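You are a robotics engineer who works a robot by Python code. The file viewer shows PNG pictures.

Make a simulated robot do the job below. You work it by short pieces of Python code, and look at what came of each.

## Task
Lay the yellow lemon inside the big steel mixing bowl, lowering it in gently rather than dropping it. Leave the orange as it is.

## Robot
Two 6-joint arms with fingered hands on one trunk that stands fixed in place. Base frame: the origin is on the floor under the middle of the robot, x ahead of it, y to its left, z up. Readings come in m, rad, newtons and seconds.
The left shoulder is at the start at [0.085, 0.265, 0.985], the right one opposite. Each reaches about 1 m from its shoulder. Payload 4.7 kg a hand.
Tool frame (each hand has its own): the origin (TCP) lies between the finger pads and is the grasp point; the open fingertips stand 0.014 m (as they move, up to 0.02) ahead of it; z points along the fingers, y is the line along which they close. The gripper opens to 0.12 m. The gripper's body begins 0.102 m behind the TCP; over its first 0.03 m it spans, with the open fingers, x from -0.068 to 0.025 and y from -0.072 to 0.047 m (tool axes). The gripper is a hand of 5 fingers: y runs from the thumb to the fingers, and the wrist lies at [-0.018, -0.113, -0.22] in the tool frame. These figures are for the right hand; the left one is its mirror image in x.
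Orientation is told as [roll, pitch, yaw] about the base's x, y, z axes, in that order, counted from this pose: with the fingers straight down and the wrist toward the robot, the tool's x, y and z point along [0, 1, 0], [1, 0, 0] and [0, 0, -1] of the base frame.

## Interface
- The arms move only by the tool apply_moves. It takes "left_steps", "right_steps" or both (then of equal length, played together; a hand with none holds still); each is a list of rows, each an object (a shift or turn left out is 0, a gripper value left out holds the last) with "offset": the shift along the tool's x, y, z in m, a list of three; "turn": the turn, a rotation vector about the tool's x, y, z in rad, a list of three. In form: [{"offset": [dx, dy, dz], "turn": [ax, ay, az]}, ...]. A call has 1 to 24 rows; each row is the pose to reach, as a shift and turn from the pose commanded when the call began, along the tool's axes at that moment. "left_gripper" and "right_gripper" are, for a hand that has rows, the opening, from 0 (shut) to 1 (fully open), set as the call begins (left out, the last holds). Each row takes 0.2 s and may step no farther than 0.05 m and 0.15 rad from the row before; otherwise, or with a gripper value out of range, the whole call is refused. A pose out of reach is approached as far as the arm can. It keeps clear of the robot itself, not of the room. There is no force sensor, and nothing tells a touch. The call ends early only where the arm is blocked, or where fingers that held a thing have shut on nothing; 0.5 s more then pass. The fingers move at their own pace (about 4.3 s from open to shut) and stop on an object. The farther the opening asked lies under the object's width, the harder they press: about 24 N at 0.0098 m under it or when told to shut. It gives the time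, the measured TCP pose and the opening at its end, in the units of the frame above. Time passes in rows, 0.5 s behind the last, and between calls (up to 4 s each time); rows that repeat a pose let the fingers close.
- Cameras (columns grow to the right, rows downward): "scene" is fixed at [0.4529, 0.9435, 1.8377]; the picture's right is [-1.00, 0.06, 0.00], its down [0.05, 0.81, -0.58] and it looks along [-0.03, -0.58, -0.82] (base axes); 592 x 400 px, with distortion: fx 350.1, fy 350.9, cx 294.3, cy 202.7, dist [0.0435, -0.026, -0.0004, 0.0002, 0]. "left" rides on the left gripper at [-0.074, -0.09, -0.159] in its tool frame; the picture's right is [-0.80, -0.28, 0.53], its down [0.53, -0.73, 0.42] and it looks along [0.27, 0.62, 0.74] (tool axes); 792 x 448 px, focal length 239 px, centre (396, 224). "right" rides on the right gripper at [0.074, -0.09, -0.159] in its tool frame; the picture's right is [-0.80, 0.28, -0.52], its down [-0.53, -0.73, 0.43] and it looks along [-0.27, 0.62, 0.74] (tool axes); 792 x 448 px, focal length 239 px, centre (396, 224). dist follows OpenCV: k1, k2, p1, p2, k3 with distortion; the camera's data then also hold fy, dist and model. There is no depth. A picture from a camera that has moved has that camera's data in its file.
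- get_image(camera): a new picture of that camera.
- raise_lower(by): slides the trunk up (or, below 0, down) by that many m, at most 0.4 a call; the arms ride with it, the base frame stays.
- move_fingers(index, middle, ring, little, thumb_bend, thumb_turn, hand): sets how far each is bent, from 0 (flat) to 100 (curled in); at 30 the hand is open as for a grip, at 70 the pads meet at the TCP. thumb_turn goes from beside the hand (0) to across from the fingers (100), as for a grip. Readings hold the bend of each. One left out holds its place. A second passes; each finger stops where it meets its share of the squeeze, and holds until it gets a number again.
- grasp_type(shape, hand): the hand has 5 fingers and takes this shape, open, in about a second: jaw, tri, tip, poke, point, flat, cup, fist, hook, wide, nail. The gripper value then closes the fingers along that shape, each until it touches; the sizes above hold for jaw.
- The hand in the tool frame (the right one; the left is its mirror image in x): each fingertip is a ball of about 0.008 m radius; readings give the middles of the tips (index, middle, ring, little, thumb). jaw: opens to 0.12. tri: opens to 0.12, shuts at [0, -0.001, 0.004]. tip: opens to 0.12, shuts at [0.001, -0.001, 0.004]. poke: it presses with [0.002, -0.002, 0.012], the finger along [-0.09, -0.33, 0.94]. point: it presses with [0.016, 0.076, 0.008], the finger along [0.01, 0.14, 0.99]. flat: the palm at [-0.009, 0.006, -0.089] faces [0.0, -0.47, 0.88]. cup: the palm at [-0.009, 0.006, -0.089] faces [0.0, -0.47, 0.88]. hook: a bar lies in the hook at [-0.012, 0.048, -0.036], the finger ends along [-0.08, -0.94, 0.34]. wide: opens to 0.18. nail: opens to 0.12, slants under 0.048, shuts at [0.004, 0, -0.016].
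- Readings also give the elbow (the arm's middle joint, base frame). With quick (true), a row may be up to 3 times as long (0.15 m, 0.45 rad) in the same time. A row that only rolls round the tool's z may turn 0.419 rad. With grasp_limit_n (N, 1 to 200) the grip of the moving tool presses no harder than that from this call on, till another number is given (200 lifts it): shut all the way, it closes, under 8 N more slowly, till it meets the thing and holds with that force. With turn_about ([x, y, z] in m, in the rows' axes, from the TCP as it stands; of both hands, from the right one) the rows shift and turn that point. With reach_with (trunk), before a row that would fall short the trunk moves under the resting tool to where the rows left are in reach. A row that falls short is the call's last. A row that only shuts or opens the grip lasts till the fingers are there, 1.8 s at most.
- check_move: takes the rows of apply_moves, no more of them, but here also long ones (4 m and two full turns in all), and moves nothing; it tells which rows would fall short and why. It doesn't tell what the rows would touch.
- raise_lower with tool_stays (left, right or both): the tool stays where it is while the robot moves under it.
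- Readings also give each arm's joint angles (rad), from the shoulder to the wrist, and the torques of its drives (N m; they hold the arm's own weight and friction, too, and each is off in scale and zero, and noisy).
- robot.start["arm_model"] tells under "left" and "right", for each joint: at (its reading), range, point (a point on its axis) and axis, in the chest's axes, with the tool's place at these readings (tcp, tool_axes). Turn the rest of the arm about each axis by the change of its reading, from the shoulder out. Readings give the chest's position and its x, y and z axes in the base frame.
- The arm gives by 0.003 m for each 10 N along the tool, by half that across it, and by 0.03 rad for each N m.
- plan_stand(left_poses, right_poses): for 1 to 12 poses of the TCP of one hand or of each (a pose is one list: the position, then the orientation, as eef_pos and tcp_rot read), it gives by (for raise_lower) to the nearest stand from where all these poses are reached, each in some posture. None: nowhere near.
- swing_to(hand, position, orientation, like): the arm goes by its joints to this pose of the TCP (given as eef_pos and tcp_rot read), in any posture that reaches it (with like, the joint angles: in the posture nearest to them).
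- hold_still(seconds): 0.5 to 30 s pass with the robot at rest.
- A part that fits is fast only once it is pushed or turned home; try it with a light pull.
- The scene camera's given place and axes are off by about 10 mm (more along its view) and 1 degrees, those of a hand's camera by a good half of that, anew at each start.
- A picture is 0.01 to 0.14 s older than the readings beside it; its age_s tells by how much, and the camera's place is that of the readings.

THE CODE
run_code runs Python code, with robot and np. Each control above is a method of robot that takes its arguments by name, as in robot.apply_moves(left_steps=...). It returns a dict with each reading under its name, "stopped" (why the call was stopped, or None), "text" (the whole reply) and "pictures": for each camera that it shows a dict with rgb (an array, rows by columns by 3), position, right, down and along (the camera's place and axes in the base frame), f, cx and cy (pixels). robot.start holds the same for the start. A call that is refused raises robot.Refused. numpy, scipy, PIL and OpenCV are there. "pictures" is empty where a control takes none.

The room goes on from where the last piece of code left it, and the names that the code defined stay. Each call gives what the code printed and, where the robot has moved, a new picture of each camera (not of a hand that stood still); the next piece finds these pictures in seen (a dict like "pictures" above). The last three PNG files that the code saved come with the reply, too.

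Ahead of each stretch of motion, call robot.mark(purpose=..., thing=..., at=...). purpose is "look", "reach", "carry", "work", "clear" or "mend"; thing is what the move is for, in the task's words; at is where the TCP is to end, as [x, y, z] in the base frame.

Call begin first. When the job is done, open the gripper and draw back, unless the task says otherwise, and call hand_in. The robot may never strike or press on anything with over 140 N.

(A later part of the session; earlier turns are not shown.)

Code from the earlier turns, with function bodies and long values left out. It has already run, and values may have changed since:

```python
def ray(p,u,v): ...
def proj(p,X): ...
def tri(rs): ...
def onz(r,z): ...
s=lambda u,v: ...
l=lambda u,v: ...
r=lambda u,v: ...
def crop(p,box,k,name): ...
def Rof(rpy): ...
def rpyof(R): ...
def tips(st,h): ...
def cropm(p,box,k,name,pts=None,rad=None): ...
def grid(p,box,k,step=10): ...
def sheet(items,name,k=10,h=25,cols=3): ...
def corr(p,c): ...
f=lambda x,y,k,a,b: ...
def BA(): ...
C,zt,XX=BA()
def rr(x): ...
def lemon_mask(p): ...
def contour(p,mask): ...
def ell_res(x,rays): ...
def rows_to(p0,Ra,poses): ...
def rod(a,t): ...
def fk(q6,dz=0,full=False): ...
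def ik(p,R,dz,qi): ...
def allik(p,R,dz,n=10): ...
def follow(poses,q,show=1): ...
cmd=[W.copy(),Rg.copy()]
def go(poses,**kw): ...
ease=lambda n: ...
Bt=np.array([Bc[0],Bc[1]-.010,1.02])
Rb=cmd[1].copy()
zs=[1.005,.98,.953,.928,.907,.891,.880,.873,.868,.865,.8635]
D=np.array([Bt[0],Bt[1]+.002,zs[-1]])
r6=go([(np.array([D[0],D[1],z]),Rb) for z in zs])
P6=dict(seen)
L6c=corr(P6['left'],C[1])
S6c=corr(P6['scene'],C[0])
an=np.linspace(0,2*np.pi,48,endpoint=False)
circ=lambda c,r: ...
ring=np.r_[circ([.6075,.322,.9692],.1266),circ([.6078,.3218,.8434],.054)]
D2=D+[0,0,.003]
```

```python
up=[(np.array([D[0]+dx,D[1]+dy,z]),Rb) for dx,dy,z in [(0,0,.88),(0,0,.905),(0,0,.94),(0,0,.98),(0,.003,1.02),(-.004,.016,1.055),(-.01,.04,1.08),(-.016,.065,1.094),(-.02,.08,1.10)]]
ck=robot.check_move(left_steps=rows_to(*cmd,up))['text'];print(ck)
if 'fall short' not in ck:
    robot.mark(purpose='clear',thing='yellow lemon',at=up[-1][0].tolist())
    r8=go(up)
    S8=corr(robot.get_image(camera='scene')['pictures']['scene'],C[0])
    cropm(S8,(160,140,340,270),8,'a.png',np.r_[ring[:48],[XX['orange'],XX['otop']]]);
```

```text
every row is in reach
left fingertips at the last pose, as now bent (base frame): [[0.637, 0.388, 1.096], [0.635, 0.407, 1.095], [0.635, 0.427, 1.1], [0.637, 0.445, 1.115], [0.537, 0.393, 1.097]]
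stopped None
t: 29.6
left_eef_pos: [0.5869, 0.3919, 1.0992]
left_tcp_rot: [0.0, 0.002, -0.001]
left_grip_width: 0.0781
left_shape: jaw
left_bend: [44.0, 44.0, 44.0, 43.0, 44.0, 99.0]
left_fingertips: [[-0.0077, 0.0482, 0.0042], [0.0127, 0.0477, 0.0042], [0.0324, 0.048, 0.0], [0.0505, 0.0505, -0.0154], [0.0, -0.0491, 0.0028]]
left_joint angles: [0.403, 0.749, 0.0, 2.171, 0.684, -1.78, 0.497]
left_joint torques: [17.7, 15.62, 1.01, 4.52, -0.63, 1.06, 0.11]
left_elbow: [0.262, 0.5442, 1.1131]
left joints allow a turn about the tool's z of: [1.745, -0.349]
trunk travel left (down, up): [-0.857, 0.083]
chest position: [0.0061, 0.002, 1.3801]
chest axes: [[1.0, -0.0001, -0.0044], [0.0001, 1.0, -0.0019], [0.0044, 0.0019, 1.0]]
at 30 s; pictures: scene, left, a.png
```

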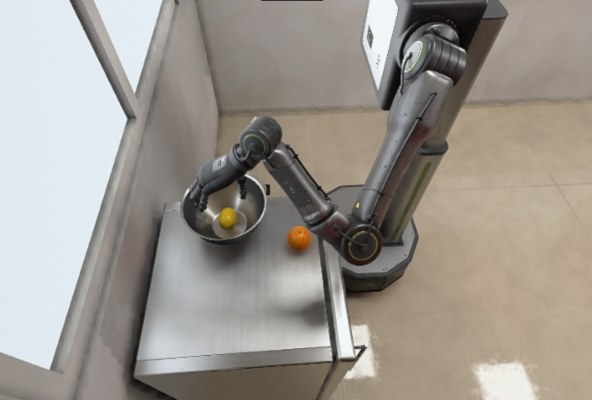

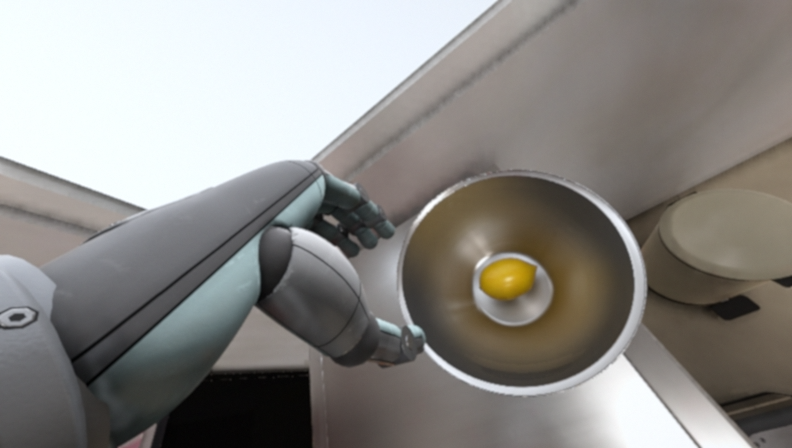

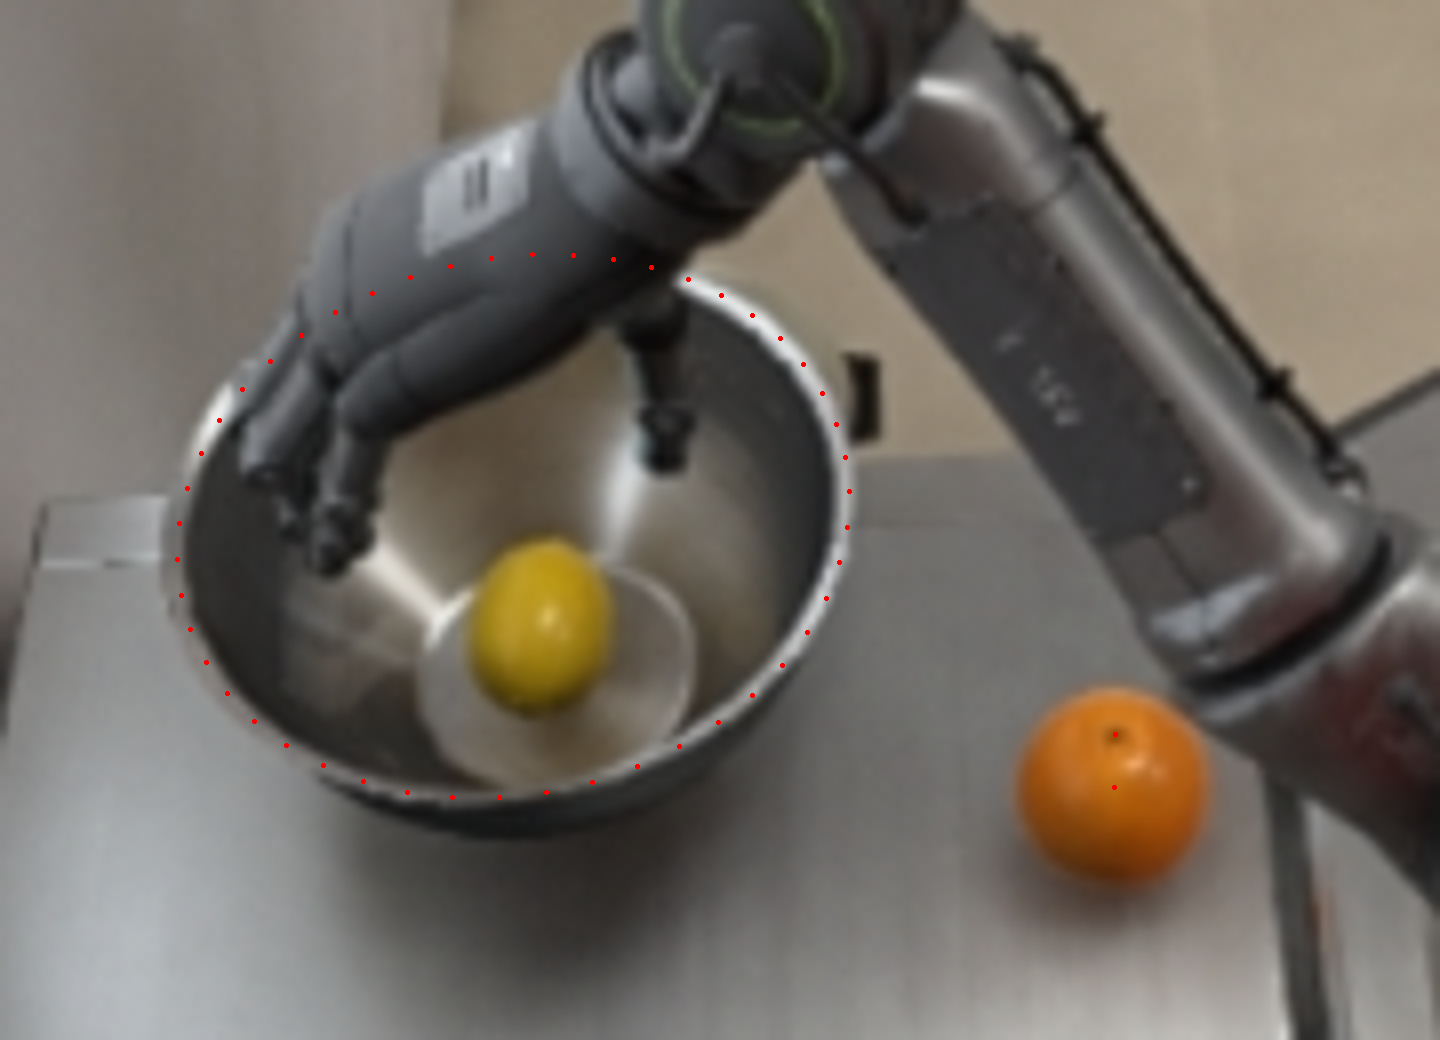

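Request:
hand_in()

```text
Handed in.
```

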